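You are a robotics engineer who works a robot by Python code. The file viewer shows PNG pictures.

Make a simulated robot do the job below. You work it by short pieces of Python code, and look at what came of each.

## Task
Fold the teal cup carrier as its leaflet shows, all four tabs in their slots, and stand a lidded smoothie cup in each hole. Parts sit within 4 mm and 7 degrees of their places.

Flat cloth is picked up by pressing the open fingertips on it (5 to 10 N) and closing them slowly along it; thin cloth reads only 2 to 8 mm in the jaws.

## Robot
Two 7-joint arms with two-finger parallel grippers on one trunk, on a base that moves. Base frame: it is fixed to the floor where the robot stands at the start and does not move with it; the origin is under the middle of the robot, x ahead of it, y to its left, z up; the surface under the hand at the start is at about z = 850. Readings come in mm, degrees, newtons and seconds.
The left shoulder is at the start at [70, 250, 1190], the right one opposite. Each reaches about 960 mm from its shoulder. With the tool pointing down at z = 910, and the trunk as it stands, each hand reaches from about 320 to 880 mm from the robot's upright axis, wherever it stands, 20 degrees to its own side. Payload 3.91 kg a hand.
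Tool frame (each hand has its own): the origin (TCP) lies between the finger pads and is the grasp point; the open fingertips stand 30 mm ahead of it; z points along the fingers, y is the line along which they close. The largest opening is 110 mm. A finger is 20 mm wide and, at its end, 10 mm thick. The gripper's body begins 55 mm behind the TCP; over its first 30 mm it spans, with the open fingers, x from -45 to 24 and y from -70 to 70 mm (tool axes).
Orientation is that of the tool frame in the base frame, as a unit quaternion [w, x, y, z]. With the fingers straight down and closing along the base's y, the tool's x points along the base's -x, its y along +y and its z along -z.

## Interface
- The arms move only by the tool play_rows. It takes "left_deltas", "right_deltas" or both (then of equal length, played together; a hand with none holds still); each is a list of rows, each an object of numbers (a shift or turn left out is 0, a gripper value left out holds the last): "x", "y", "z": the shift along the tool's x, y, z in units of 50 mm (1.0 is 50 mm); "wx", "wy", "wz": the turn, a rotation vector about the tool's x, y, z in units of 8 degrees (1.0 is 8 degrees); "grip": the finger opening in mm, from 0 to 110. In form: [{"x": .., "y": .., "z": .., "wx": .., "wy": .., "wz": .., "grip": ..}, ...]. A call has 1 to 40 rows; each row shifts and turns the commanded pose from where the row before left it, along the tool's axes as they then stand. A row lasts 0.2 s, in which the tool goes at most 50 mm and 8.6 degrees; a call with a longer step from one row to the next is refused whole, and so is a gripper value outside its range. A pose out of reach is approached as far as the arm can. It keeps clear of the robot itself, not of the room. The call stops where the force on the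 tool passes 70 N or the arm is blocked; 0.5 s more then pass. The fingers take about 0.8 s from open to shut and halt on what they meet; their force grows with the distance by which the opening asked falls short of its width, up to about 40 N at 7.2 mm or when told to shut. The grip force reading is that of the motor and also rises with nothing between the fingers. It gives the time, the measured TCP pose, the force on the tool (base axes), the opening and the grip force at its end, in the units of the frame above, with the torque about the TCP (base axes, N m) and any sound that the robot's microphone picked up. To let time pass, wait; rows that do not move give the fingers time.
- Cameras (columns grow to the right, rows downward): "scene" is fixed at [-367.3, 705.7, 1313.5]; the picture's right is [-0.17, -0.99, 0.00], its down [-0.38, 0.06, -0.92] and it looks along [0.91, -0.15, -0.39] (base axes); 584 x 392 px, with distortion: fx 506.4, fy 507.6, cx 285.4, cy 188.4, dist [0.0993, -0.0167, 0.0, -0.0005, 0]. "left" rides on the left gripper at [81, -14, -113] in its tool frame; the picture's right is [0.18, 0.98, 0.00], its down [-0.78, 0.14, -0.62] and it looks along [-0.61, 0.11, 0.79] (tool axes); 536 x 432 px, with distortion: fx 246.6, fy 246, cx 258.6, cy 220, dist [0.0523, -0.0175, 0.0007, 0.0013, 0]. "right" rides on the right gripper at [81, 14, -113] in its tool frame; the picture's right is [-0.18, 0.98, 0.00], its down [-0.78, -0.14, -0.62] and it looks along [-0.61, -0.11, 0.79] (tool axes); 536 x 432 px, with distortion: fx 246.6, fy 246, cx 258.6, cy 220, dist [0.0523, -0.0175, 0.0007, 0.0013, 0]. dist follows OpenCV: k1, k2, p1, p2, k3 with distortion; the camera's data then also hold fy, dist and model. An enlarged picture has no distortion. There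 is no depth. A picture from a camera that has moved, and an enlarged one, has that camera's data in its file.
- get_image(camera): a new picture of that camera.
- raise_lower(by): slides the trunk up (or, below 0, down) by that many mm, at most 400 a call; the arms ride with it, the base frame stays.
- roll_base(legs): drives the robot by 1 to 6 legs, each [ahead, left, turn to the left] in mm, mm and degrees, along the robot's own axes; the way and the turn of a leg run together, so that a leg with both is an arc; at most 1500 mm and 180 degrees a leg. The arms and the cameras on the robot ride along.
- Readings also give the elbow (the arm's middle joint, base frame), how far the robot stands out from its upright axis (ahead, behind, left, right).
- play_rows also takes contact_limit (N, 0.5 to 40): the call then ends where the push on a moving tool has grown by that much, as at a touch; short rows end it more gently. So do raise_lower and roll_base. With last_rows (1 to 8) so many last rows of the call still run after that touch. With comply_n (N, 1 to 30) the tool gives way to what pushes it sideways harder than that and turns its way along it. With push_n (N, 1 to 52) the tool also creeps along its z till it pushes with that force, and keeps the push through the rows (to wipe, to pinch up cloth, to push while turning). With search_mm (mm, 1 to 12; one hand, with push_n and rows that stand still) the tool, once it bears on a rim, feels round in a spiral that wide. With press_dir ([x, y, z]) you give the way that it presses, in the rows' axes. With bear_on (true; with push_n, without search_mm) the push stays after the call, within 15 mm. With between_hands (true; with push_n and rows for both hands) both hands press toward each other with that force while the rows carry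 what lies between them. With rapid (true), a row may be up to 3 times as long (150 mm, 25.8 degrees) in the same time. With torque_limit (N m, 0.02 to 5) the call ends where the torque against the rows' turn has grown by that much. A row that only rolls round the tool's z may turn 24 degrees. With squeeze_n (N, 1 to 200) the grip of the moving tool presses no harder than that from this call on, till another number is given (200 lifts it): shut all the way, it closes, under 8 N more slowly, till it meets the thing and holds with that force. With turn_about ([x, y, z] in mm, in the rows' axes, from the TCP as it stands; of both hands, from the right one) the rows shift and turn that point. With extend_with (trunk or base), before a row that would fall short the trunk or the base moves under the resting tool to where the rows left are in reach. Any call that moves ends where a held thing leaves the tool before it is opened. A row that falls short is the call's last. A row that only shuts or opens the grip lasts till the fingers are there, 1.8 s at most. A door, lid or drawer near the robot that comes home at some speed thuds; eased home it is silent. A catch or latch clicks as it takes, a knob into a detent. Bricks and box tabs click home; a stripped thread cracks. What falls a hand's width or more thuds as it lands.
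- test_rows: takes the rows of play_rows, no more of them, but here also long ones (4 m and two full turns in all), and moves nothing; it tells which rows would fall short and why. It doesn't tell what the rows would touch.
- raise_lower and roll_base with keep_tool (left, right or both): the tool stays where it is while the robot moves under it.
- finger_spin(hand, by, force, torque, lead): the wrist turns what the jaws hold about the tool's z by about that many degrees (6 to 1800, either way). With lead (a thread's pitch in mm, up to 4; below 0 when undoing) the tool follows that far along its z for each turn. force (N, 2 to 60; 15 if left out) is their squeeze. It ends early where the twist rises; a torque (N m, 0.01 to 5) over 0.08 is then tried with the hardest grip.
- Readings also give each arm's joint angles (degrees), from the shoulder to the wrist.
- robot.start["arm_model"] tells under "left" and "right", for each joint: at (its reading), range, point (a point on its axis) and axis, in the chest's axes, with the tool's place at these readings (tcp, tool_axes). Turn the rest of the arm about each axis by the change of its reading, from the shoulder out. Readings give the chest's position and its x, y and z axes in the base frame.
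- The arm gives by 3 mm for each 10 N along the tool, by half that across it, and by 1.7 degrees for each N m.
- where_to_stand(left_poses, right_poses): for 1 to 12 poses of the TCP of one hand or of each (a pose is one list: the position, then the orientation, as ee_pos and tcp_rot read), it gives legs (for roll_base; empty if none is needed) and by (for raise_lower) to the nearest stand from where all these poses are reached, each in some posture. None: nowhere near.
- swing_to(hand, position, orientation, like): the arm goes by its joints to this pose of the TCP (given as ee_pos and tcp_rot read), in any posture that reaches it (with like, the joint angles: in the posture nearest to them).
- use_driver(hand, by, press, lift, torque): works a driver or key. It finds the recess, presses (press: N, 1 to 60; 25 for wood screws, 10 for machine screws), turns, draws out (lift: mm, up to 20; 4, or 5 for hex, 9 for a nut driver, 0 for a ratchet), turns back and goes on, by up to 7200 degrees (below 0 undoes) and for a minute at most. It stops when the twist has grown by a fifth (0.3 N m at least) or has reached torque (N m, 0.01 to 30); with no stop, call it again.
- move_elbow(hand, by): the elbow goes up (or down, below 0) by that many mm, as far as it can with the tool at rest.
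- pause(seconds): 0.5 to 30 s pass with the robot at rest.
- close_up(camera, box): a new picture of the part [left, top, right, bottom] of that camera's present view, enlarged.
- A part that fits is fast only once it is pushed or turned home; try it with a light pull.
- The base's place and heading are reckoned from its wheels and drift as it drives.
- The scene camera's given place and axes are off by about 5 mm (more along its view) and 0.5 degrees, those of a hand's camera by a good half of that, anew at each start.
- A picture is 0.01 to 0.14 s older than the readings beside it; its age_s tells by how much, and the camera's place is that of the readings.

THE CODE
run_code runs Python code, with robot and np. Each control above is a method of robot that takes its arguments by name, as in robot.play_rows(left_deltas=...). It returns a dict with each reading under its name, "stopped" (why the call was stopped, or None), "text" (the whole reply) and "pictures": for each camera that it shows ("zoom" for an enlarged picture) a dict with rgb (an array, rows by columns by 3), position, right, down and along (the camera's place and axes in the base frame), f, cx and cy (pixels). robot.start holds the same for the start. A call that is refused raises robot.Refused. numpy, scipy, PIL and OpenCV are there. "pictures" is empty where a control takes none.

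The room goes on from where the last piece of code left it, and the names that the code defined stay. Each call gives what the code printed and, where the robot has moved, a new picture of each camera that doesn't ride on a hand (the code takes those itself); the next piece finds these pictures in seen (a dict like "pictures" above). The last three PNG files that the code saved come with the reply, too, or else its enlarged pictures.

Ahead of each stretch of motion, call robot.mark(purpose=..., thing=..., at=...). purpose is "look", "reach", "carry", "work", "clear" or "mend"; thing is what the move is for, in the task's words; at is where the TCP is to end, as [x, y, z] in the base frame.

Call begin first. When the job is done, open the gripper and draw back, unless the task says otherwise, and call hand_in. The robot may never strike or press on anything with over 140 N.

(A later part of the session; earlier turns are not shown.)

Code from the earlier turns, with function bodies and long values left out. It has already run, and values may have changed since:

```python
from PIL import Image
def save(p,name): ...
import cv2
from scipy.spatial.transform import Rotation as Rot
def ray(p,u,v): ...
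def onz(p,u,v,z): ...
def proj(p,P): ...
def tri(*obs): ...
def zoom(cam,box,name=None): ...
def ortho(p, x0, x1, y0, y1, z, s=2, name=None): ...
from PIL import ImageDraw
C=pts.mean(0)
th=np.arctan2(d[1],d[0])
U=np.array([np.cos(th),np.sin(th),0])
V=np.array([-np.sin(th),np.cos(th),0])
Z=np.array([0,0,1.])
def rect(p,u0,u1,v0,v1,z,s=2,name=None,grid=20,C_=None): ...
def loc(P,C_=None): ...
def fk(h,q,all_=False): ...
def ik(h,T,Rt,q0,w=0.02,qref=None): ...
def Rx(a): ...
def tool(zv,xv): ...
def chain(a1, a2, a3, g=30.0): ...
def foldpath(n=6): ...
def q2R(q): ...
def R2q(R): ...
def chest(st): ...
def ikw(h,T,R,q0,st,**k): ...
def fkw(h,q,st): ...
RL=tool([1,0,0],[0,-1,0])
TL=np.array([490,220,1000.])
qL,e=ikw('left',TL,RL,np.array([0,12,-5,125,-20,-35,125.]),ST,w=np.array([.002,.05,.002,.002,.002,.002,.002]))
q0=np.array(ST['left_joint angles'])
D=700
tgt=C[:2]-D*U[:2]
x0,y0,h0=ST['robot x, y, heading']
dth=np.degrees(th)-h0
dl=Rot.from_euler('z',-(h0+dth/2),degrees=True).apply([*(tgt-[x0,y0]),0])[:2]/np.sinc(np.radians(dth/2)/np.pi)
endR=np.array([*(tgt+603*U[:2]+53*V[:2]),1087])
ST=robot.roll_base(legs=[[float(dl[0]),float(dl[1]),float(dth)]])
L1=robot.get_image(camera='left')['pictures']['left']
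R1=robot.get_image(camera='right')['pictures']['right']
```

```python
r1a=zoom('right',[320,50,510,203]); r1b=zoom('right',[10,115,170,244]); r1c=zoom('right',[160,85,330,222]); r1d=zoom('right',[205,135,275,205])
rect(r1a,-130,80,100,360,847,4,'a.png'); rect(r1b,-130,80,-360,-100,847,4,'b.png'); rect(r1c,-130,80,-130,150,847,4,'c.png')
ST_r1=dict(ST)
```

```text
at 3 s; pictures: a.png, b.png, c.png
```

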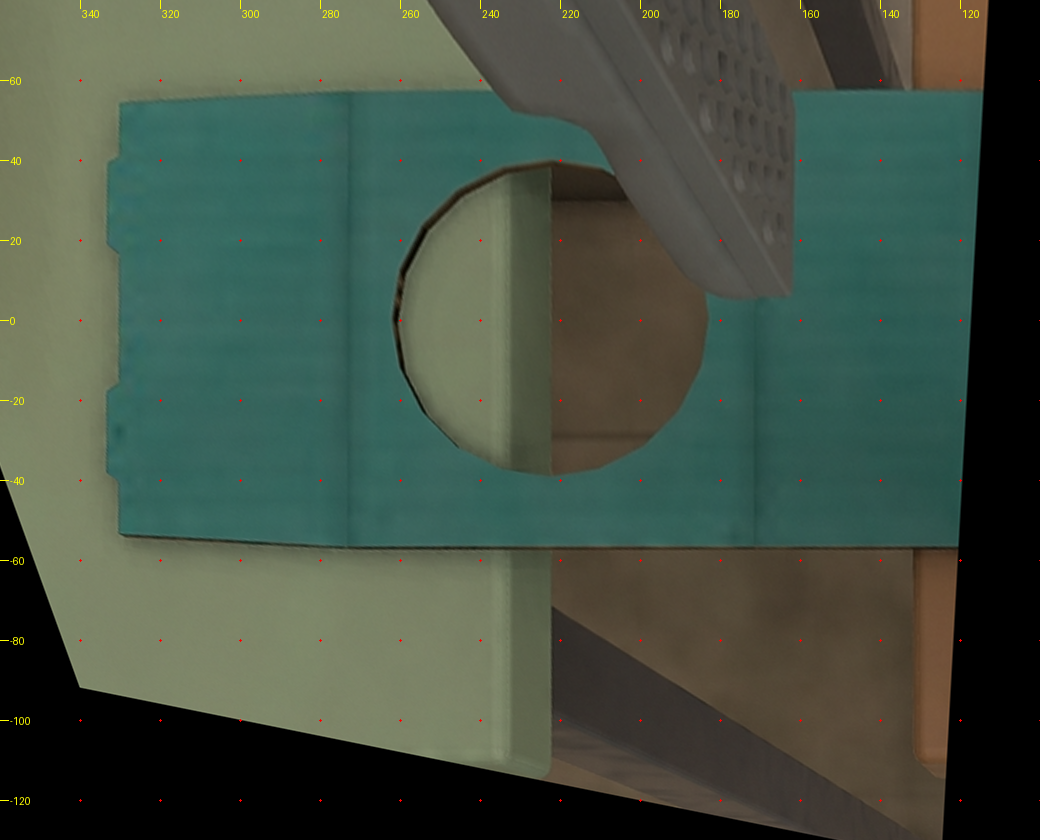

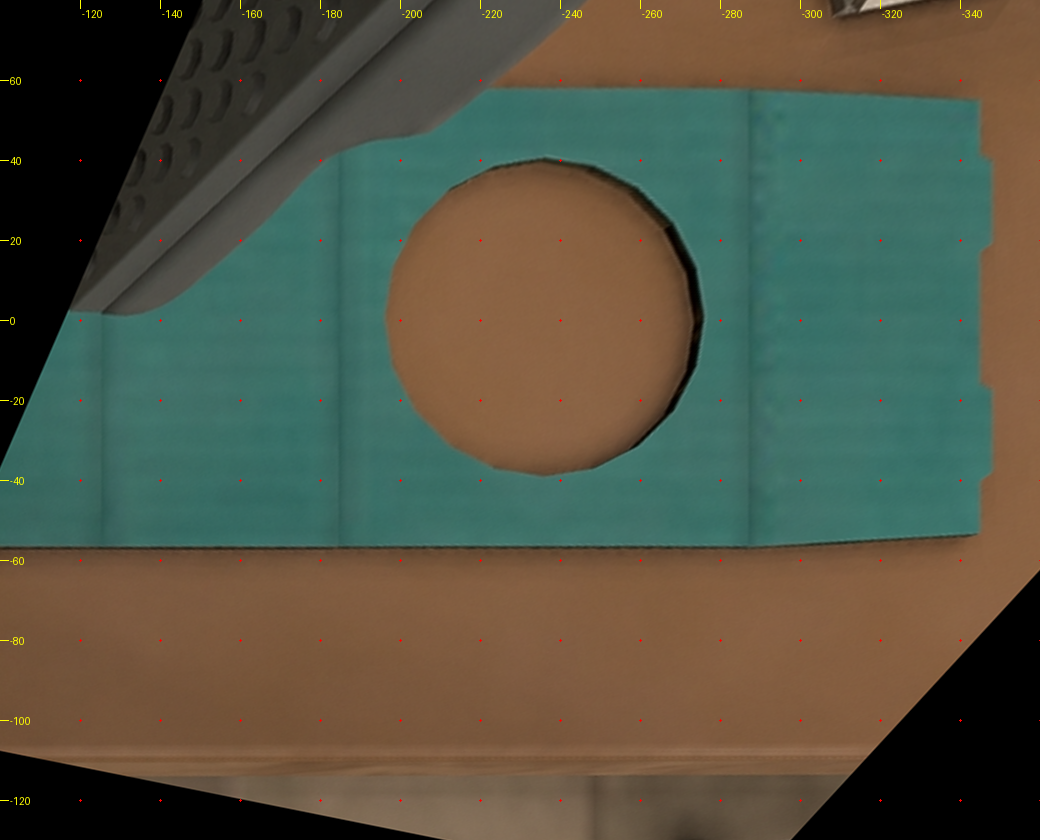

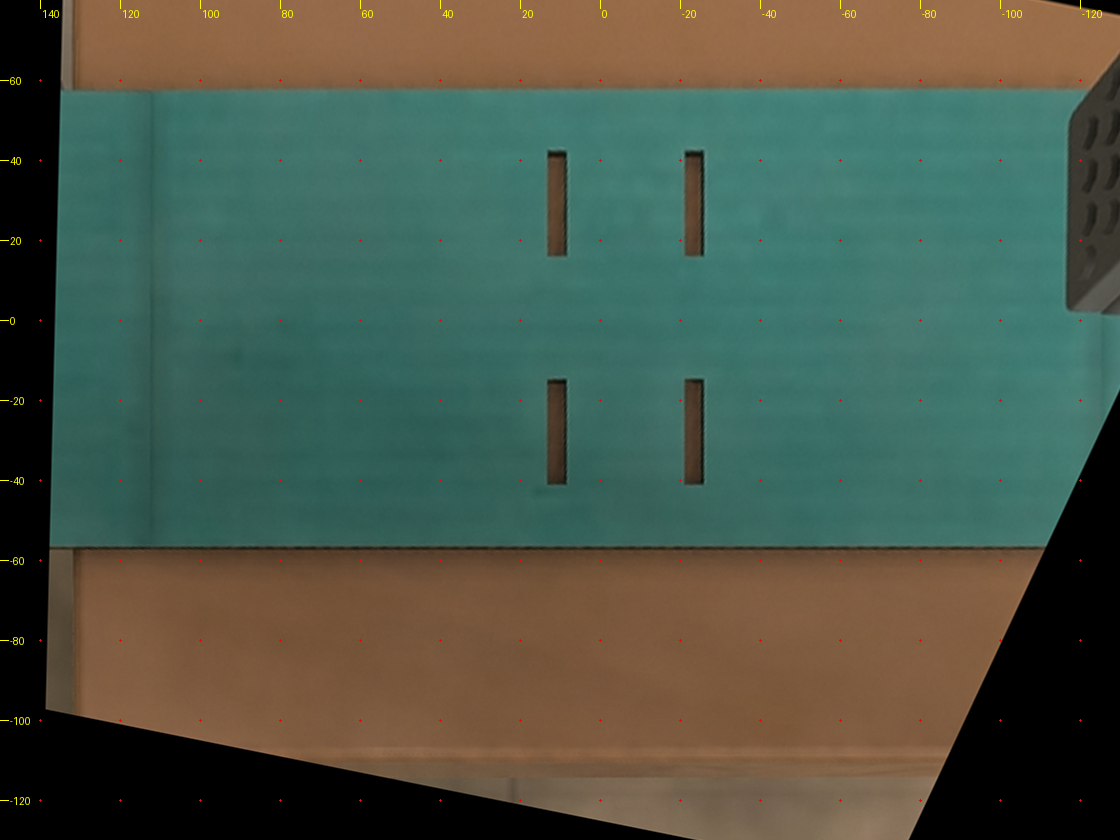

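```python
C0=C.copy()
C=C0+(-6)*V+0.5*U; C[2]=849
B=np.stack([U,V,Z],1)
def W(u,v,z): return np.array([C[0],C[1],0])+B@np.array([u,v,z],float)
def Rroll(s,a): return B@Rx(s*a)@tool([1,0,0],[0,-s,0])
wj=np.array([.002,.05,.002,.002,.002,.002,.002])
for dzz in (0,-60,-100):
  st=dict(ST); st['chest position']=np.array(ST['chest position'])+[0,0,dzz]
  for j2 in (0,10):
    for P in [(-190,163,890),(-66,163,848),(-146,163,848),(-146,305,848)]:
        q,e=ikw('left',W(*P),Rroll(1,0),np.array([-10,j2,0,115,-30,-20,135.]),st,w=wj); print(dzz,j2,P,q,round(e,1))
st=dict(ST); st['chest position']=np.array(ST['chest position'])+[0,0,-60]
qL,e=ikw('left',W(-190,163,890),Rroll(1,0),np.array([-10,8,0,115,-30,-20,135.]),st,w=wj)
q0=np.array(ST['left_joint angles'])
for t in np.linspace(0,1,11):
    T,R,P=fkw('left',q0+(qL-q0)*t,st); print(round(t,1),loc(T),loc(T+30*R[:,2]),loc(P[3]))
```

```text
0 0 (-190, 163, 890) [-19.   -0.  -16.2 124.7 -48.8 -22.  131.2] 0.0
0 0 (-66, 163, 848) [ -1.9  -0.1 -13.7 104.  -51.5 -19.  139.3] 0.0
0 0 (-146, 163, 848) [-13.5  -0.1 -14.6 114.2 -57.  -18.4 142. ] 0.0
0 0 (-146, 305, 848) [-15.2   0.9   7.2 115.8  28.  -11.9  65.2] 0.0
0 10 (-190, 163, 890) [-15.4   9.9 -23.  124.7 -57.5 -31.2 146.4] 0.0
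0 10 (-66, 163, 848) [  1.4   9.9 -23.  104.  -58.3 -28.4 155.5] 0.0
0 10 (-146, 163, 848) [-10.1   9.9 -22.6 114.2 -63.6 -28.3 156.2] 0.0
0 10 (-146, 305, 848) [-15.9  10.2   0.6 115.8 -17.9 -10.9 117.6] 0.0
-60 0 (-190, 163, 890) [-15.5   0.  -17.7 132.1 -37.1 -31.1 118. ] 0.0
-60 0 (-66, 163, 848) [  0.3  -0.  -14.2 111.4 -36.5 -26.4 123.5] 0.0
-60 0 (-146, 163, 848) [-11.3  -0.  -15.6 122.  -40.4 -25.9 124.3] 0.0
-60 0 (-146, 305, 848) [-13.1   0.4   8.1 123.7  18.3 -21.6  75.1] 0.0
-60 10 (-190, 163, 890) [-11.8   9.9 -23.8 132.1 -45.4 -38.7 133. ] 0.0
-60 10 (-66, 163, 848) [  3.6   9.9 -22.5 111.4 -44.5 -33.8 140.6] 0.0
-60 10 (-146, 163, 848) [ -7.8   9.9 -22.7 122.  -49.1 -33.9 140.4] 0.0
-60 10 (-146, 305, 848) [-13.9  10.2   2.  123.7  -4.7 -20.3 104.8] 0.0
-100 0 (-190, 163, 890) [-11.9   0.  -18.9 136.4 -32.7 -38.4 112.6] 0.0
-100 0 (-66, 163, 848) [  2.6   0.  -14.6 115.7 -30.6 -32.1 117.3] 0.0
-100 0 (-146, 163, 848) [ -8.8   0.  -16.4 126.6 -34.1 -32.1 117.3] 0.0
-100 0 (-146, 305, 848) [-10.6   0.3   8.6 128.4  15.3 -28.5  78.3] 0.0
-100 10 (-190, 163, 890) [ -8.   10.  -24.6 136.4 -39.6 -45.2 126.5] 0.0
-100 10 (-66, 163, 848) [  5.9   9.9 -22.3 115.7 -37.6 -38.5 133.4] 0.0
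-100 10 (-146, 163, 848) [ -5.2   9.9 -23.  126.6 -41.9 -39.1 132.6] 0.0
-100 10 (-146, 305, 848) [-11.6  10.2   2.9 128.4  -0.6 -27.2 101.1] 0.0
0.0 [-316.7  543.3 1091.3] [-316.6  543.3 1061.3] [-679.   620.4 1295.6]
0.1 [-270.   538.3 1019. ] [-267.2  540.2  989.2] [-636.6  647.2 1235.3]
0.2 [-228.4  514.9  951.7] [-221.9  517.2  922.5] [-602.3  660.1 1166.4]
0.3 [-194.3  475.   893.6] [-183.5  476.5  865.6] [-578.1  658.5 1092.4]
0.4 [-169.4  422.8  848.7] [-154.2  422.5  822.9] [-565.3  642.6 1017.1]
0.5 [-154.3  364.   820.2] [-134.9  361.6  797.4] [-564.2  612.9  944.4]
0.6 [-148.6  305.2  808.8] [-125.5  300.9  790.1] [-574.1  570.6  878.1]
0.7 [-150.9  252.3  813.6] [-124.8  247.1  799.6] [-593.6  517.1  821.8]
0.8 [-159.7  209.9  831.5] [-131.4  205.1  822.6] [-620.3  454.3  778.3]
0.9 [-173.2  180.1  858.4] [-143.7  177.1  854.3] [-651.5  384.6  749.9]
1.0 [-190.  163.  890.] [-160.  163.  890.] [-683.8  310.5  737.7]
at 3 s; pictures: none, as the robot has not moved
```

```python
for P in [(-240,180,930),(-225,175,960)]:
    qL,e=ikw('left',W(*P),Rroll(1,0),np.array([-10,8,0,115,-30,-20,135.]),ST,w=wj); print(P,qL,e)
    for t in np.linspace(0,1,11):
        T,R,Pj=fkw('left',q0+(qL-q0)*t,ST); print(round(t,1),loc(T),loc(T+30*R[:,2]+65*R[:,1]),loc(T+30*R[:,2]-65*R[:,1]))
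```

```text
(-240, 180, 930) [-23.7   7.9 -19.8 135.5 -49.9 -29.9 134.8] 8.975033442377575e-05
0.0 [-316.7  543.3 1151.3] [-315.2  608.3 1121.3] [-318.   478.3 1121.3]
0.1 [-269.4  536.7 1073.9] [-269.7  603.5 1048. ] [-263.6  473.8 1040.1]
0.2 [-229.6  510.8 1001.7] [-230.7  577.6  975.9] [-215.5  448.7  969. ]
0.3 [-199.8  468.1  939.6] [-201.   533.1  909.7] [-176.8  405.5  913.7]
0.4 [-181.2  413.7  892.4] [-181.7  474.6  854.9] [-149.9  350.8  878.5]
0.5 [-173.6  354.4  863.2] [-172.3  408.3  816.1] [-135.8  293.6  865.3]
0.6 [-175.7  297.5  852.4] [-171.1  341.3  796. ] [-133.8  243.   872.4]
0.7 [-185.3  249.2  858.1] [-175.9  280.8  794.5] [-142.3  205.5  895. ]
0.8 [-200.5  213.3  876.1] [-184.9  232.2  808.9] [-159.4  183.8  926.8]
0.9 [-219.3  190.8  901.6] [-196.5  198.6  834.2] [-182.8  176.6  961.6]
1.0 [-240.  180.  930.] [-210.  180.  865.] [-210.  180.  995.]
(-225, 175, 960) [-18.5   8.  -21.2 137.6 -43.3 -35.9 127.9] 6.666882499797002e-05
0.0 [-316.7  543.3 1151.3] [-315.2  608.3 1121.3] [-318.   478.3 1121.3]
0.1 [-272.   534.5 1075.4] [-271.8  601.1 1049.2] [-267.3  471.3 1042. ]
0.2 [-234.   506.7 1005.2] [-233.9  573.4  979.1] [-221.9  444.1  972.6]
0.3 [-204.6  462.5  945.4] [-204.3  527.6  915.6] [-184.4  399.2  918.8]
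0.4 [-185.1  406.6  900.6] [-184.   468.   863.8] [-157.   342.7  885.1]
0.5 [-175.5  345.8  873.9] [-172.7  400.7  828. ] [-140.6  283.3  873.8]
0.6 [-174.5  287.3  866.1] [-168.9  332.7  811. ] [-134.9  230.2  883.5]
0.7 [-180.5  237.8  875.3] [-170.7  271.2  812.7] [-138.9  191.   909.9]
0.8 [-191.7  201.9  897.4] [-176.2  222.4  830.5] [-151.1  169.3  946.5]
0.9 [-206.9  181.3  927.3] [-184.5  190.1  859.8] [-170.3  165.2  986.6]
1.0 [-225.  175.  960.] [-195.  175.  895.] [-195.  175. 1025.]
at 3 s; pictures: none, as the robot has not moved
```

```python
P=W(-212,170,990)
qL,e=ikw('left',P,Rroll(1,0),np.array([-10,8,0,115,-30,-20,135.]),ST,w=wj); print(qL,e)
robot.mark(purpose='reach',thing='teal cup carrier',at=W(-66,163,848).tolist())
try:
    ST=robot.swing_to(hand='left',position=P.tolist(),orientation=R2q(Rroll(1,0)),like=qL.tolist()); print(ST['text'])
except robot.Refused as ex: print('refused',ex)
L2=robot.get_image(camera='left')['pictures']['left']; save(L2,'a.png')
S2=robot.get_image(camera='scene')['pictures']['scene']
```

```text
[-12.9   8.  -22.7 139.3 -38.8 -42.3 123.2] 7.779721705729191e-05
time: 8.6
left_ee_pos: [121.3, 652.8, 990.5]
left_tcp_rot: [-0.578, 0.58, -0.405, 0.406]
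left_wrist_force: [-0.2, -0.3, -0.2]
left_wrist_torque: [0.0, -0.02, -0.01]
left_finger_gap: 110.0
left_grip_force: 0.0
left_joint angles: [75.2, 42.4, -120.4, 139.9, 145.3, 106.6, 16.2]
left_elbow: [-91.1, 939.5, 1102.0]
right_ee_pos: [275.9, 583.2, 1086.6]
right_tcp_rot: [-0.001, -0.162, 0.987, -0.002]
right_wrist_force: [-0.5, -0.6, -0.2]
right_wrist_torque: [0.01, 0.01, 0.0]
right_finger_gap: 110.1
right_grip_force: 0.1
right_joint angles: [87.6, 7.5, -73.3, 81.4, -95.1, 105.9, -107.2]
right_elbow: [260.4, 224.3, 1180.3]
trunk travel left (down, up): [-625.0, 315.0]
robot x, y, heading: [-274.3, 341.4, 18.8]
stands out: [647.0, 290.0, 590.0, 358.0]
chest position: [-269.7, 343.5, 1190.9]
chest axes: [[0.9469, 0.3216, -0.004], [-0.3216, 0.9469, -0.001], [0.0034, 0.0022, 1.0]]
at 9 s; pictures: scene, a.png
```

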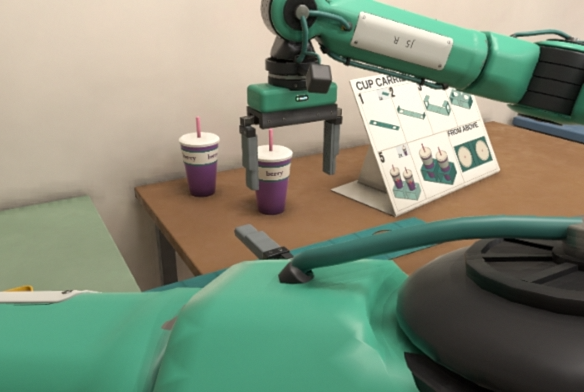

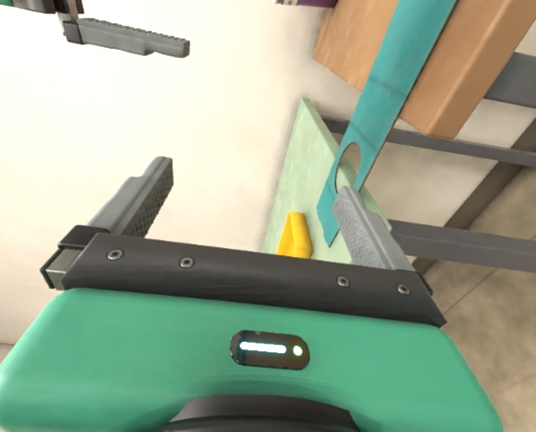

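```python
def pose(h,st=None):
    st=ST if st is None else st
    return np.array(st[h+'_ee_pos'],float),q2R(st[h+'_tcp_rot'])
def rows_from(T0,R0,poses,grips=None):
    rows=[];T,R=T0,R0
    for i,(T1,R1_) in enumerate(poses):
        d=R.T@(np.array(T1)-T)/50; w=np.degrees(Rot.from_matrix(R.T@R1_).as_rotvec())/8
        r=dict(x=float(d[0]),y=float(d[1]),z=float(d[2]),wx=float(w[0]),wy=float(w[1]),wz=float(w[2]))
        if grips is not None and grips[i] is not None: r['grip']=float(grips[i])
        rows.append(r);T,R=np.array(T1),R1_
    return rows
def line(T0,R0,T1,R1_,n=None,mm=35,deg=7,ease=False):
    w=Rot.from_matrix(R0.T@R1_).as_rotvec()
    if n is None: n=max(1,int(np.ceil(max(np.linalg.norm(T1-T0)/mm,np.degrees(np.linalg.norm(w))/deg))))
    ts=np.arange(1,n+1)/n
    if ease: ts=0.5*ts+0.5*(ts*ts*(3-2*ts))
    return [(T0+(T1-T0)*t,R0@Rot.from_rotvec(w*t).as_matrix()) for t in ts]
def foldposes(s,u,angs,g=30,z0=848,v0=0):
    out=[]
    for a in angs:
        v,z=chain(*a,g=g); out.append((W(u,v0+s*v,z0+z),Rroll(s,sum(a))))
    return out
T,R=pose('left')
ps=[(W(-120,163,848),Rroll(1,0)),(W(-66,163,848),Rroll(1,0)),(W(-146,163,848),Rroll(1,0))]+foldposes(1,-146,foldpath(4))
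print(robot.test_rows(left_deltas=rows_from(T,R,ps))['text'])
q1=np.array(ST['left_joint angles'])
for P in [(-200,165,900),(-190,165,850),(-230,165,900)]:
  for j2 in (5,15):
    qL,e=ikw('left',W(*P),Rroll(1,0),np.array([-10,j2,0,115,-30,-20,135.]),ST,w=wj); print(P,qL,e)
    tr=[fkw('left',q1+(qL-q1)*t,ST) for t in np.linspace(0,1,11)]
    print(np.array([loc(t[0]) for t in tr]).T)
```

```text
left hand would fall short: row 14, 15, 16 (row 14: joint 5, 7 at its end (1 is at the shoulder); short by 30.0 mm and 17.0 degrees; another posture of the arm reaches the last pose; with extend_with the robot looks for a place from which the rows are in reach)
(-200, 165, 900) [-19.2   4.9 -19.  127.2 -52.6 -26.4 137.7] 0.00011347307778411766
[[-214.6 -234.1 -273.6 -320.8 -362.4 -384.  -373.4 -327.7 -261.9 -207.6 -199.9]
 [ 167.6   84.5   34.    10.5   -2.3  -18.6  -38.7  -47.4  -22.5   50.   165. ]
 [ 992.6 1042.4 1101.3 1150.4 1178.2 1183.  1167.3 1130.7 1070.2  987.9  900. ]]
(-200, 165, 900) [-15.   14.9 -26.1 127.2 -58.6 -36.  150.3] 0.0001480010768107644
[[-214.6 -233.4 -274.2 -324.7 -369.6 -392.5 -380.8 -333.6 -267.2 -212.3 -199.9]
 [ 167.6   88.2   38.2   11.3   -8.1  -31.2  -55.3  -62.9  -32.6   46.8  165. ]
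 [ 992.6 1041.1 1096.2 1138.3 1156.1 1149.2 1122.1 1078.7 1021.8  957.5  900. ]]
(-190, 165, 850) [-19.1   4.9 -18.2 119.3 -66.5 -21.8 153.4] 0.00027183845587049396
[[-214.6 -230.6 -268.5 -315.2 -356.  -374.8 -358.8 -307.6 -239.9 -189.7 -189.9]
 [ 167.6   86.7   38.    13.9   -2.9  -25.2  -50.4  -60.   -31.3   47.1  165. ]
 [ 992.6 1044.6 1102.9 1147.8 1168.9 1165.7 1141.3 1095.3 1025.8  937.8  850. ]]
(-190, 165, 850) [-15.   14.9 -26.2 119.3 -69.2 -32.6 163. ] 0.0002277930845458507
[[-214.6 -229.9 -268.6 -317.6 -360.5 -379.7 -363.1 -312.  -245.6 -195.5 -189.9]
 [ 167.6   90.2   40.9   12.3  -11.1  -38.9  -65.6  -72.   -37.2   46.5  165. ]
 [ 992.6 1041.6 1094.7 1131.8 1142.7 1127.5 1091.4 1039.1  974.6  906.4  850. ]]
(-230, 165, 900) [-24.1   4.9 -19.5 130.1 -57.1 -25.2 140.7] 0.00014804504258921443
[[-214.6 -237.4 -279.8 -329.5 -373.7 -398.3 -390.7 -347.8 -284.8 -233.9 -229.9]
 [ 167.6   84.5   35.3   14.1    3.5  -11.7  -32.3  -42.6  -19.6   51.5  165. ]
 [ 992.6 1041.3 1100.  1149.1 1177.1 1182.1 1166.4 1129.3 1067.7  985.1  900. ]]
(-230, 165, 900) [-19.8  14.9 -26.4 130.1 -62.8 -35.3 152.2] 0.00016510011659352656
[[-214.6 -236.7 -280.4 -333.6 -381.2 -407.1 -398.4 -353.9 -290.3 -238.7 -229.9]
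 [ 167.6   88.1   39.2   14.1   -3.4  -25.7  -50.3  -59.2  -30.1   48.2  165. ]
 [ 992.6 1040.1 1095.1 1137.5 1155.9 1149.4 1122.4 1078.5 1020.5  955.6  900. ]]
at 9 s; pictures: scene
```

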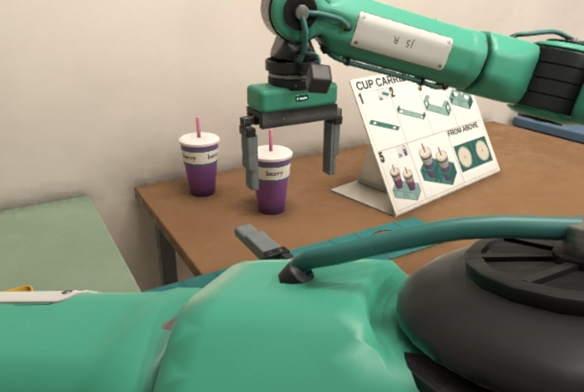

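```python
def pathstats(h,qa,qb,st,n=21):
    tr=[fkw(h,qa+(qb-qa)*t,st) for t in np.linspace(0,1,n)]
    Pp=np.array([t[0] for t in tr]); a,b=Pp[0],Pp[-1]; d=b-a
    tt=np.clip((Pp-a)@d/(d@d+1e-9),0,1); dev=np.linalg.norm(Pp-a-tt[:,None]*d,axis=1).max()
    return dev,min(a[2],b[2])-Pp[:,2].min(),np.linalg.norm(np.diff(Pp,axis=0),axis=1).sum(),tr
print('actual',pathstats('left',q0,q1,ST)[:3])
like=np.array([-12.9,8,-22.7,139.3,-38.8,-42.3,123.2])
P=W(-212,170,990)
for br,qs in (('neg',like),('pos',like+[0,0,0,0,180,84,-180])):
    q=qs.copy()
    for j3 in range(-20,-145,-15):
        qr=q.copy(); qr[2]=j3
        q,e=ikw('left',P,Rroll(1,0),q,ST,w=np.array([.001,.001,.05,.001,.001,.001,.001]),qref=qr)
        print(br,q,round(e,1),np.round(pathstats('left',q0,q,ST)[:3]),round(np.linalg.norm(q-like)))
```

```text
actual (np.float64(94.51192015772553), np.float64(0.0), np.float64(526.4485724307798))
neg [-15.2   4.1 -20.  139.5 -35.7 -38.9 117.8] 0.0 [174. 107. 627.] 9
neg [ -3.6  25.9 -35.  139.5 -46.9 -56.6 144.4] 0.0 [195. 105. 630.] 36
neg [  9.6  38.2 -50.  139.5 -48.2 -69.8 157.8] 0.0 [202.  97. 634.] 65
neg [ 23.4  44.8 -65.  139.5 -47.1 -79.4 166.9] 0.0 [204.  89. 639.] 88
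neg [ 27.1  45.9 -69.  139.5 -46.6 -81.7 169. ] 0.0 [204.  87. 640.] 94
neg [ 27.1  45.9 -69.  139.5 -46.6 -81.7 169. ] 0.0 [204.  87. 640.] 94
neg [ 27.1  45.9 -69.  139.5 -46.6 -81.7 169. ] 0.1 [204.  87. 640.] 94
neg [ 27.1  45.9 -69.1 139.5 -46.6 -81.7 169. ] 0.1 [204.  87. 640.] 94
neg [ 27.2  45.9 -69.1 139.5 -46.6 -81.7 169. ] 0.1 [204.  87. 640.] 94
pos [-15.1   4.1 -20.  139.5 144.2  38.9 -62.2] 0.0 [ 64.   0. 523.] 273
pos [ -3.5  25.9 -35.  139.5 133.1  56.6 -35.6] 0.0 [ 55.   0. 488.] 255
pos [  9.6  38.1 -50.  139.5 131.8  69.8 -22.2] 0.0 [ 62.   0. 482.] 255
pos [ 23.4  44.7 -65.  139.5 132.9  79.5 -13.1] 0.0 [ 68.   0. 484.] 259
pos [ 37.4  47.8 -80.  139.5 134.9  87.3  -5.5] 0.0 [ 78.   0. 490.] 266
pos [ 51.4  48.2 -95.  139.5 137.7  94.2   1.8] 0.0 [ 85.   0. 498.] 275
pos [  65.5   46.1 -110.   139.5  141.6  101.     9.8] 0.0 [ 91.   0. 510.] 285
pos [  79.3   40.9 -125.   139.5  147.4  108.1   20. ] 0.0 [ 94.   0. 532.] 297
pos [  86.5   36.3 -133.   139.5  151.9  112.    27.1] 0.0 [ 94.   1. 554.] 304
at 9 s; pictures: none, as the robot has not moved
```

```python
from scipy.optimize import minimize
Pf=W(-185,163,865)
qf,e=ikw('left',Pf,Rroll(1,0),np.array([-10,6,0,115,-30,-20,135.]),ST,w=wj); print(qf,e)
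def handpts(T,R):
    return np.array([T+R@p for p in [(0,65,30),(0,-65,30),(-45,70,-55),(-45,-70,-55),(24,70,-55),(24,-70,-55),(100,0,-100)]])
def cost(qm,verbose=False):
    c=0
    for qa,qb in ((q1,qm),(qm,qf)):
        dev,sink,ln,tr=pathstats('left',qa,qb,ST,9)
        rot=sum(np.degrees(Rot.from_matrix(a[1].T@b[1]).magnitude()) for a,b in zip(tr[:-1],tr[1:]))
        um=max(loc(p)[0] for t in tr for p in handpts(t[0],t[1]))
        c+=ln+2*rot+5*max(0,sink-25)+5*max(0,um+140)
        if verbose: print(dev,sink,ln,rot,um)
    c+=20*max(0,8-abs(qm[5]))+20*max(0,qm[3]-138)
    return c
best=None
for s6 in (10,-10):
  for j5 in (60,110):
    r=minimize(cost,np.array([-10,10,-25,130,j5,s6,85-j5]),method='Nelder-Mead',options=dict(maxfev=900,xatol=.5,fatol=.5,initial_simplex=np.array([-10,10,-25,130,j5,s6,85-j5])+np.vstack([np.zeros(7),8*np.eye(7)])))
    print(r.x,r.fun); cost(r.x,True); T,R,_=fkw('left',r.x,ST); print(loc(T),np.degrees(Rot.from_matrix(Rroll(1,0).T@R).as_rotvec()))
    if best is None or r.fun<best.fun: best=r
```

```text
[-17.6   5.9 -19.3 120.9 -61.7 -24.4 149. ] 0.00020570724698419613
[-12.4  67.5 -21.5 136.6 133.7   8.5   5. ] 524.8395540357853
36.10763502137456 0.0 137.42109632275265 54.955785561158905 -168.61414874051312
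37.82585086190891 3.7279166377691126 168.9135527048427 54.29666694293613 -154.9407291161361
[-244.5  218.3  968.5] [-3.6 43.2  3.4]
[-12.3  67.4 -21.7 136.5 133.8   8.2   4.9] 524.8238538397021
36.52235046821148 0.0 137.58875542742314 55.11499048596562 -168.5718949106398
37.790760970570915 3.8065372047303754 168.36291703383299 54.32110020325739 -154.9407291161361
[-244.7  217.4  968. ] [-3.7 43.5  3.4]
[  1.2  70.5 -28.  129.1 128.7  -8.   24.2] 564.2466239535934
47.35303799801618 0.0 160.00891332000083 66.27450190817969 -146.78837335453352
23.53574256006128 6.042050721984197 155.2279393500844 58.23038373357437 -148.17844202405803
[-217.6  221.4  963.5] [-11.7  54.3  -1. ]
[ -1.3  48.7 -35.2 117.7 135.9  -8.  -22.4] 643.892089975446
96.6242416353251 0.0 244.7100706356861 58.61407121142331 -157.16520110775215
62.42563893276967 24.987655047305452 162.04166882729658 59.95610404480835 -149.36593455538593
[-214.   151.2  854.5] [ 2.1 52.9 13.9]
at 9 s; pictures: none, as the robot has not moved
```

```python
qm=np.array([-12.4,67.5,-21.5,136.6,133.7,8.5,5.])
Tm,Rm,_=fkw('left',qm,ST)
robot.mark(purpose='reach',thing='teal cup carrier',at=W(-66,163,848).tolist())
ST=robot.swing_to(hand='left',position=Tm.tolist(),orientation=R2q(Rm),like=qm.tolist())
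qa=np.array(ST['left_joint angles']); print(qa,loc(ST['left_ee_pos']),ST['time'],ST['stopped'])
dev,sink,ln,tr=pathstats('left',qa,qf,ST); um=max(loc(p)[0] for t in tr for p in handpts(t[0],t[1])); print(dev,sink,ln,um)
if dev<100 and sink<35 and um<-135:
    ST=robot.swing_to(hand='left',position=Pf.tolist(),orientation=R2q(Rroll(1,0)),like=qf.tolist()); print(ST['text'])
L3=robot.get_image(camera='left')['pictures']['left']; save(L3,'a.png')
R3=robot.get_image(camera='right')['pictures']['right']; save(R3,'b.png')
```

```text
[-10.6  68.7 -23.8 137.2 131.9  10.    7.1] [-244.8  218.4  969.9] 12.4 None
42.345500370177405 1.857376299319867 176.306685808969 -156.72647004567497
time: 14.4
left_ee_pos: [148.1, 654.7, 865.1]
left_tcp_rot: [0.58, -0.579, 0.405, -0.406]
left_wrist_force: [-0.3, 0.9, 0.0]
left_wrist_torque: [0.04, -0.01, -0.02]
left_finger_gap: 110.0
left_grip_force: 0.0
left_joint angles: [14.3, 40.1, -64.1, 121.2, 119.1, 68.5, 0.4]
left_elbow: [-283.0, 861.9, 886.2]
right_ee_pos: [275.7, 583.3, 1086.6]
right_tcp_rot: [-0.001, -0.162, 0.987, -0.002]
right_wrist_force: [0.2, 0.4, -0.3]
right_wrist_torque: [0.0, 0.01, 0.0]
right_finger_gap: 110.1
right_grip_force: 0.0
right_joint angles: [87.6, 7.5, -73.2, 81.3, -95.1, 105.9, -107.3]
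right_elbow: [261.4, 222.6, 1180.0]
trunk travel left (down, up): [-625.0, 315.0]
robot x, y, heading: [-274.4, 341.4, 18.8]
stands out: [647.0, 290.0, 576.0, 357.0]
chest position: [-270.9, 344.4, 1188.9]
chest axes: [[0.9469, 0.3216, -0.0035], [-0.3216, 0.9469, -0.001], [0.003, 0.0021, 1.0]]
at 14 s; pictures: scene, a.png, b.png
```

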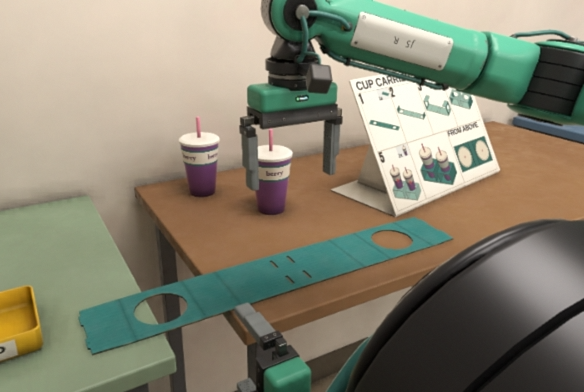

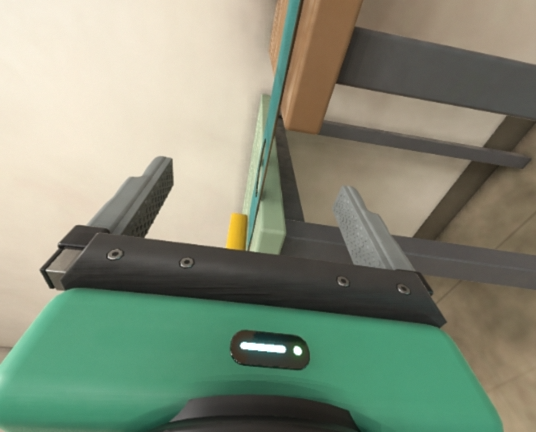

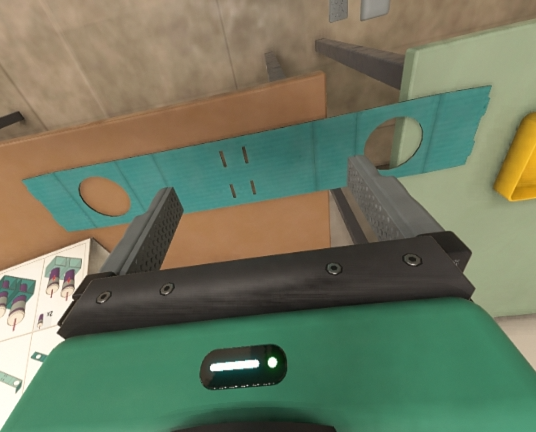

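```python
ST_l3=dict(ST)
fa=zoom('left',[105,145,205,245],'a.png'); fb=zoom('left',[315,170,415,270],'b.png'); l3e=zoom('left',[200,0,360,260],'c.png')
```

```text
at 14 s; pictures: a.png, b.png, c.png
```

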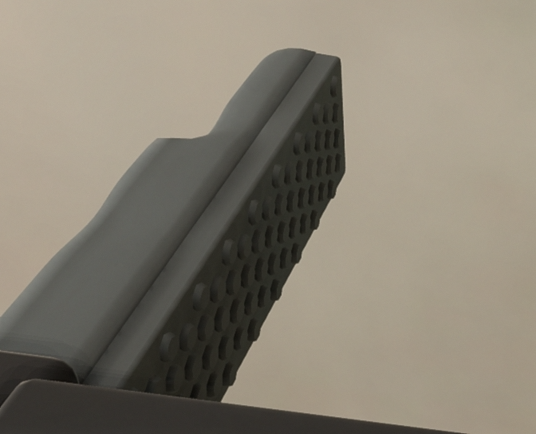

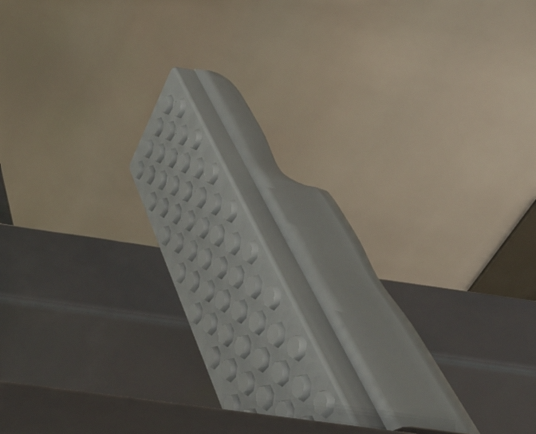

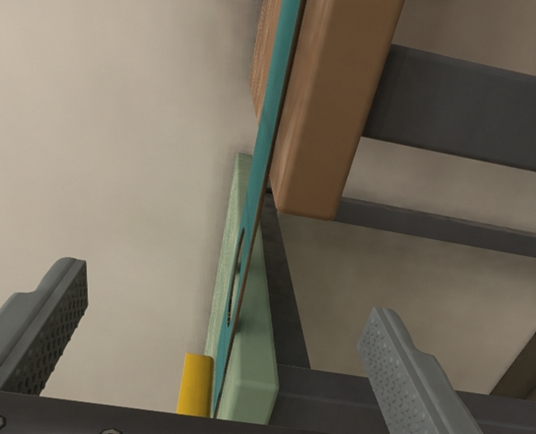

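```python
T,R=pose('left')
for p,y,obs in ((fa,-55,[(340,56),(345.5,174)]),(fb,55,[(173,67),(130,167)])):
    print(proj(p,[T+R@[10,y,30],T+R@[-10,y,30]]),obs)
    for u_,v_ in obs:
        o,d=ray(p,u_,v_); o=R.T@(o-T); d=R.T@d; print('   at z=30',o+d*(30-o[2])/d[2])
def rectv(p,u,v0,v1,z0,z1,s=4,name=None,grid=10):
    # front view on the plane u=const
    zs_=z1-(np.arange(int((z1-z0)*s))+.5)/s; vs=v1-(np.arange(int((v1-v0)*s))+.5)/s
    A,Bv=np.meshgrid(zs_,vs,indexing='ij')
    P=W(u,0,0)+A.reshape(-1,1)*Z+Bv.reshape(-1,1)*V
    uv=proj(p,P).reshape(A.shape+(2,)).astype(np.float32)
    im=Image.fromarray(cv2.remap(p['rgb'],uv[...,0],uv[...,1],cv2.INTER_CUBIC)); dr=ImageDraw.Draw(im)
    for v in np.arange(np.ceil(v0/grid)*grid,v1,grid):
        x=(v1-v)*s; dr.text((x+2,2),str(int(v)),fill='yellow')
        for z in np.arange(np.ceil(z0/grid)*grid,z1,grid):
            y=(z1-z)*s; dr.ellipse([x-1,y-1,x+1,y+1],fill='red')
    for z in np.arange(np.ceil(z0/grid)*grid,z1,grid): dr.text((2,(z1-z)*s-5),str(int(z)),fill='yellow')
    if name: im.save(name)
    return im
l3f=zoom('left',[235,40,335,160])
rectv(l3f,-56.5,100,240,820,880,8,'a.png')
l3g=zoom('left',[215,150,315,260])
rectv(l3g,-56.5,200,360,820,880,7,'b.png')
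```

```text
[[337.9  59.1]
 [342.3 181.6]] [(340, 56), (345.5, 174)]
   at z=30 [ 10.5 -54.7  30. ]
   at z=30 [ -8.6 -54.5  30. ]
[[181.8  73.5]
 [134.2 179.2]] [(173, 67), (130, 167)]
   at z=30 [10.8 53.3 30. ]
   at z=30 [-7.8 53.5 30. ]
at 14 s; pictures: a.png, b.png
```

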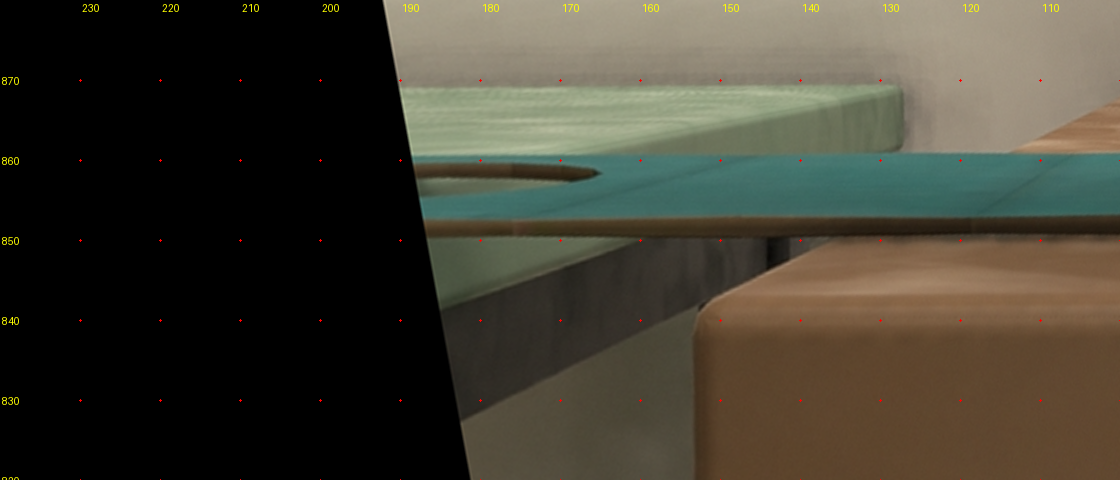

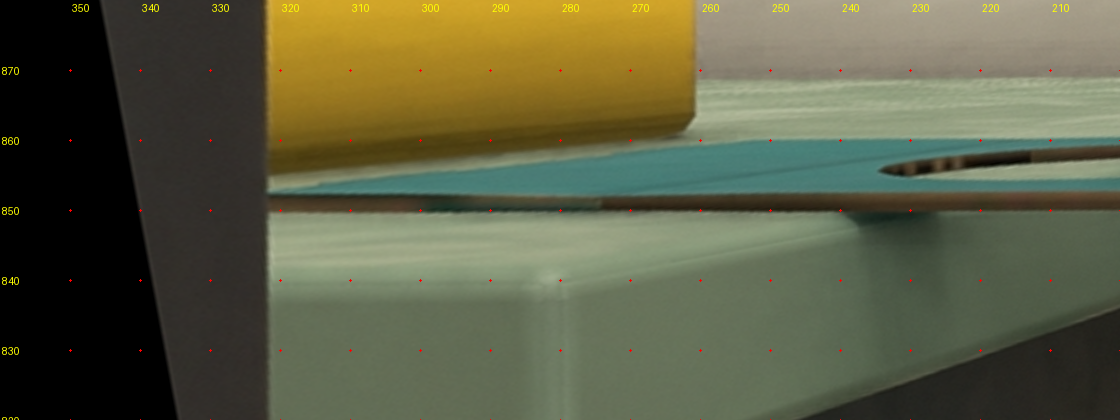

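```python
ZM=851.3
CMD={'left':pose('left'),'right':pose('right')}
LOG=[]
def brief(st=None):
    st=ST if st is None else st
    print('t',st['time'],'stopped',st['stopped'])
    for h in ('left','right'):
        T,R=pose(h,st); e=np.degrees(Rot.from_matrix(R@CMD[h][1].T).as_rotvec())
        print(' ',h,'pos',loc(T),'cmd',loc(CMD[h][0]),'rot err',B.T@e,'F',B.T@np.array(st[h+'_wrist_force']),'Tq',np.array2string(B.T@np.array(st[h+'_wrist_torque']),precision=2),'gap',st[h+'_finger_gap'],st[h+'_grip_force'],'q',st[h+'_joint angles'])
    for l in st['text'].split('\n'):
        if not any(l.startswith(k) for k in ('time','left_','right_','trunk','robot x','stands','chest')): print('  >>',l)
def mk(left=None,right=None,gl=None,gr=None):
    kw={}
    for h,ps,g in (('left',left,gl),('right',right,gr)):
        if ps is None: continue
        if g is not None and np.isscalar(g): g=[g]+[None]*(len(ps)-1)
        kw[h+'_deltas']=rows_from(*CMD[h],ps,g)
    return kw
def play(left=None,right=None,gl=None,gr=None,quiet=False,**k):
    global ST
    ST=robot.play_rows(**mk(left,right,gl,gr),**k)
    for h,ps in (('left',left),('right',right)):
        if ps is not None: CMD[h]=(np.array(ps[-1][0]),ps[-1][1]) if not ST['stopped'] else pose(h)
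    LOG.append({k_:v for k_,v in ST.items() if k_!='pictures'})
    if not quiet: brief()
    return ST
def test(left=None,right=None,**k):
    print(robot.test_rows(**mk(left,right),**k)['text'])
def pic(cam,name=None):
    p=robot.get_image(camera=cam)['pictures'][cam]
    if name: save(p,name)
    return p
R0L=Rroll(1,0)
ps=line(*CMD['left'],W(-120,162,ZM),R0L,n=3)+line(W(-120,162,ZM),R0L,W(-68,162,ZM),R0L,n=4,ease=True)
robot.mark(purpose='reach',thing='teal cup carrier',at=W(-68,162,ZM).tolist())
play(left=ps,gl=24)
L4=pic('left','a.png'); l4=zoom('left',[190,100,330,240],'b.png'); R4=pic('right','c.png')
```

```text
t 16.2 stopped None
  left pos [-68.3 159.4 850.8] cmd [-68.  162.  851.3] rot err [0.1 0.  0.3] F [ 0.3  0.4 -0.7] Tq [-0.01 -0.03  0.02] gap 24.2 0.1 q [24.0, 34.4, -60.6, 105.6, 125.9, 59.0, 2.6]
  right pos [ -90.6   51.7 1086.5] cmd [ -90.8   51.9 1086.6] rot err [ 0.1 -0.   0.1] F [0.6 0.3 0.4] Tq [-0.01  0.01  0.01] gap 110.1 0.2 q [87.6, 7.5, -73.2, 81.3, -95.1, 105.9, -107.2]
  >> left joints allow a turn about the tool's z of: [220.0, -240.0]
at 16 s; pictures: scene, a.png, b.png, c.png
```

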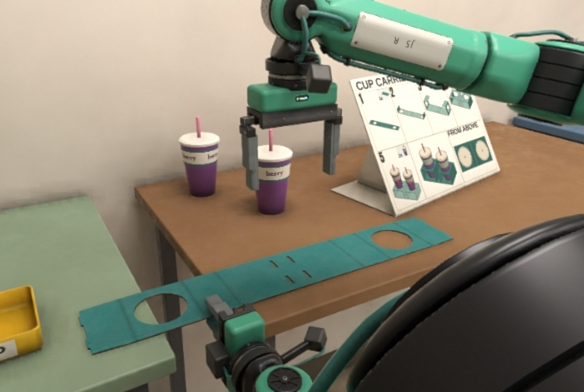

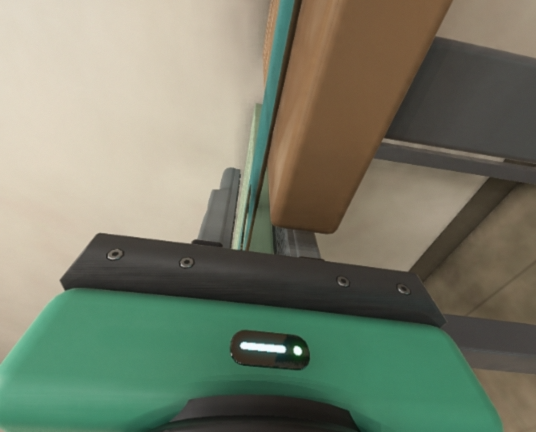

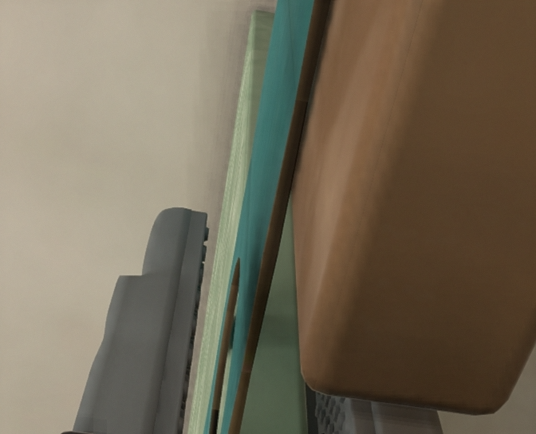

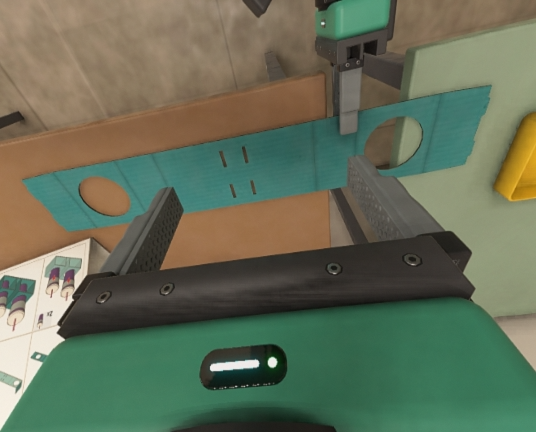

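```python
ST_l4=dict(ST)
r4=zoom('right',[290,50,410,170]); l4b=zoom('left',[215,20,335,250])
rect(r4,-130,20,100,230,850.8+12+9,5,'a.png',grid=10)
rectv(l4b,-56.5,100,200,830,875,10,'b.png')
```

```text
at 16 s; pictures: a.png, b.png
```

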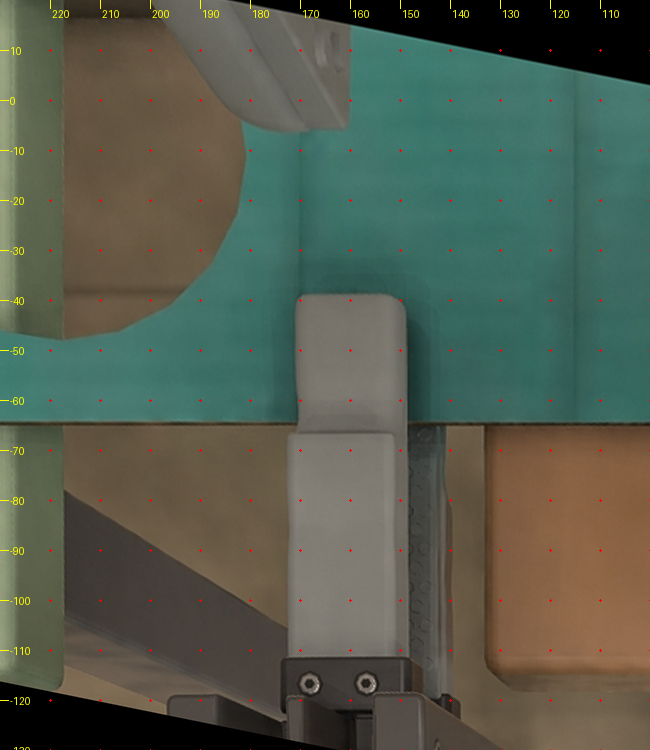

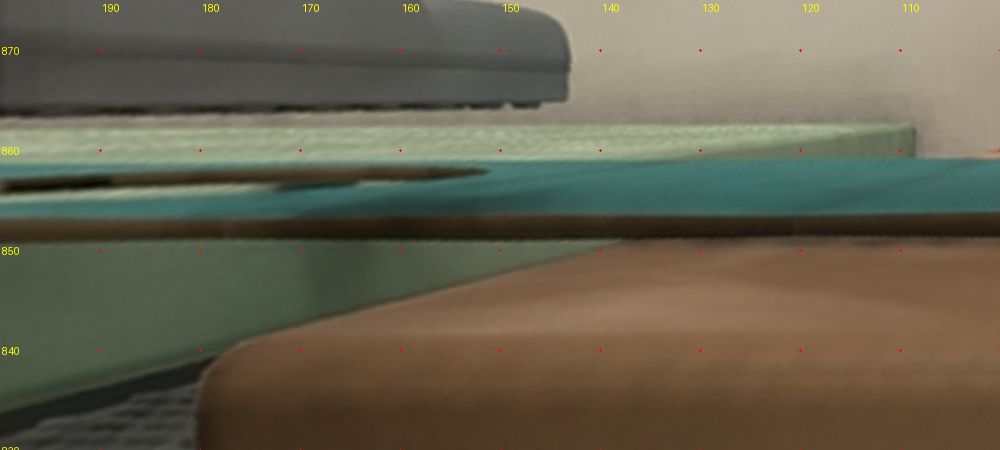

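```python
robot.mark(purpose='carry',thing='teal cup carrier',at=W(-148,162,851.5).tolist())
play(left=[CMD['left']],gl=0,squeeze_n=25)
T,R=CMD['left']
ps=line(T,R,T-79.5*U+0.5*Z,R,n=8,ease=True)
play(left=ps)
R5=pic('right','a.png'); ST_r5=dict(ST)
```

```text
t 17.8 stopped None
  left pos [-68.4 159.6 850.9] cmd [-68.  162.  851.3] rot err [-0.  -0.1  0.2] F [ 0.4 -0.6  1.2] Tq [-0.05  0.04  0.03] gap 2.2 24.0 q [24.6, 34.7, -61.6, 105.5, 125.9, 59.6, 3.3]
  right pos [ -90.6   51.7 1086.5] cmd [ -90.8   51.9 1086.6] rot err [ 0.1 -0.1  0.1] F [ 0.4  1.4 -0.8] Tq [ 0.01 -0.04  0.  ] gap 110.1 0.1 q [87.6, 7.5, -73.3, 81.3, -95.1, 105.9, -107.2]
  >> left joints allow a turn about the tool's z of: [220.0, -240.0]
t 19.9 stopped None
  left pos [-146.6  164.6  852.7] cmd [-147.5  162.   851.8] rot err [-0.   0.2  0. ] F [-0.3  0.5  0. ] Tq [ 0.03 -0.    0.01] gap 2.2 24.9 q [17.7, 38.7, -63.4, 115.6, 121.6, 65.5, 2.2]
  right pos [ -90.7   51.7 1086.6] cmd [ -90.8   51.9 1086.6] rot err [ 0.1 -0.1  0.1] F [-0.6  0.   0.4] Tq [-0.04  0.    0.  ] gap 110.1 0.1 q [87.6, 7.5, -73.2, 81.3, -95.1, 105.9, -107.3]
  >> left joints allow a turn about the tool's z of: [220.0, -240.0]
at 20 s; pictures: scene, a.png
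```

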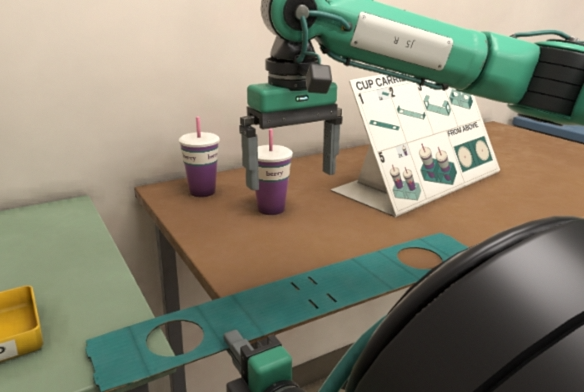

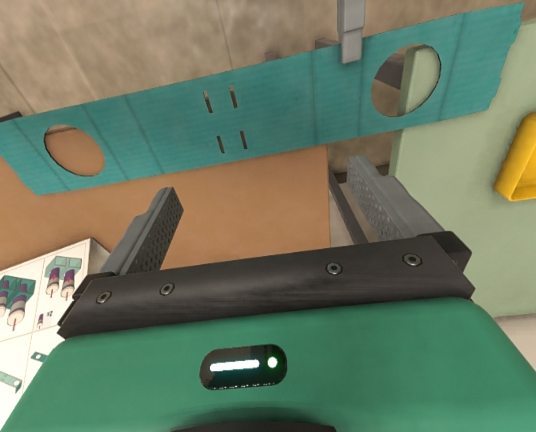

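```python
r5a=zoom('right',[350,0,536,150]); r5b=zoom('right',[0,90,150,211]); r5c=zoom('right',[140,40,330,193])
rect(r5a,-160,-10,100,360,852.5,4,'a.png',grid=10); rect(r5b,-160,-10,-350,-90,852.5,4,'b.png',grid=10); rect(r5c,-160,-10,-130,150,852.5,4,'c.png',grid=10)
```

```text
at 20 s; pictures: a.png, b.png, c.png
```

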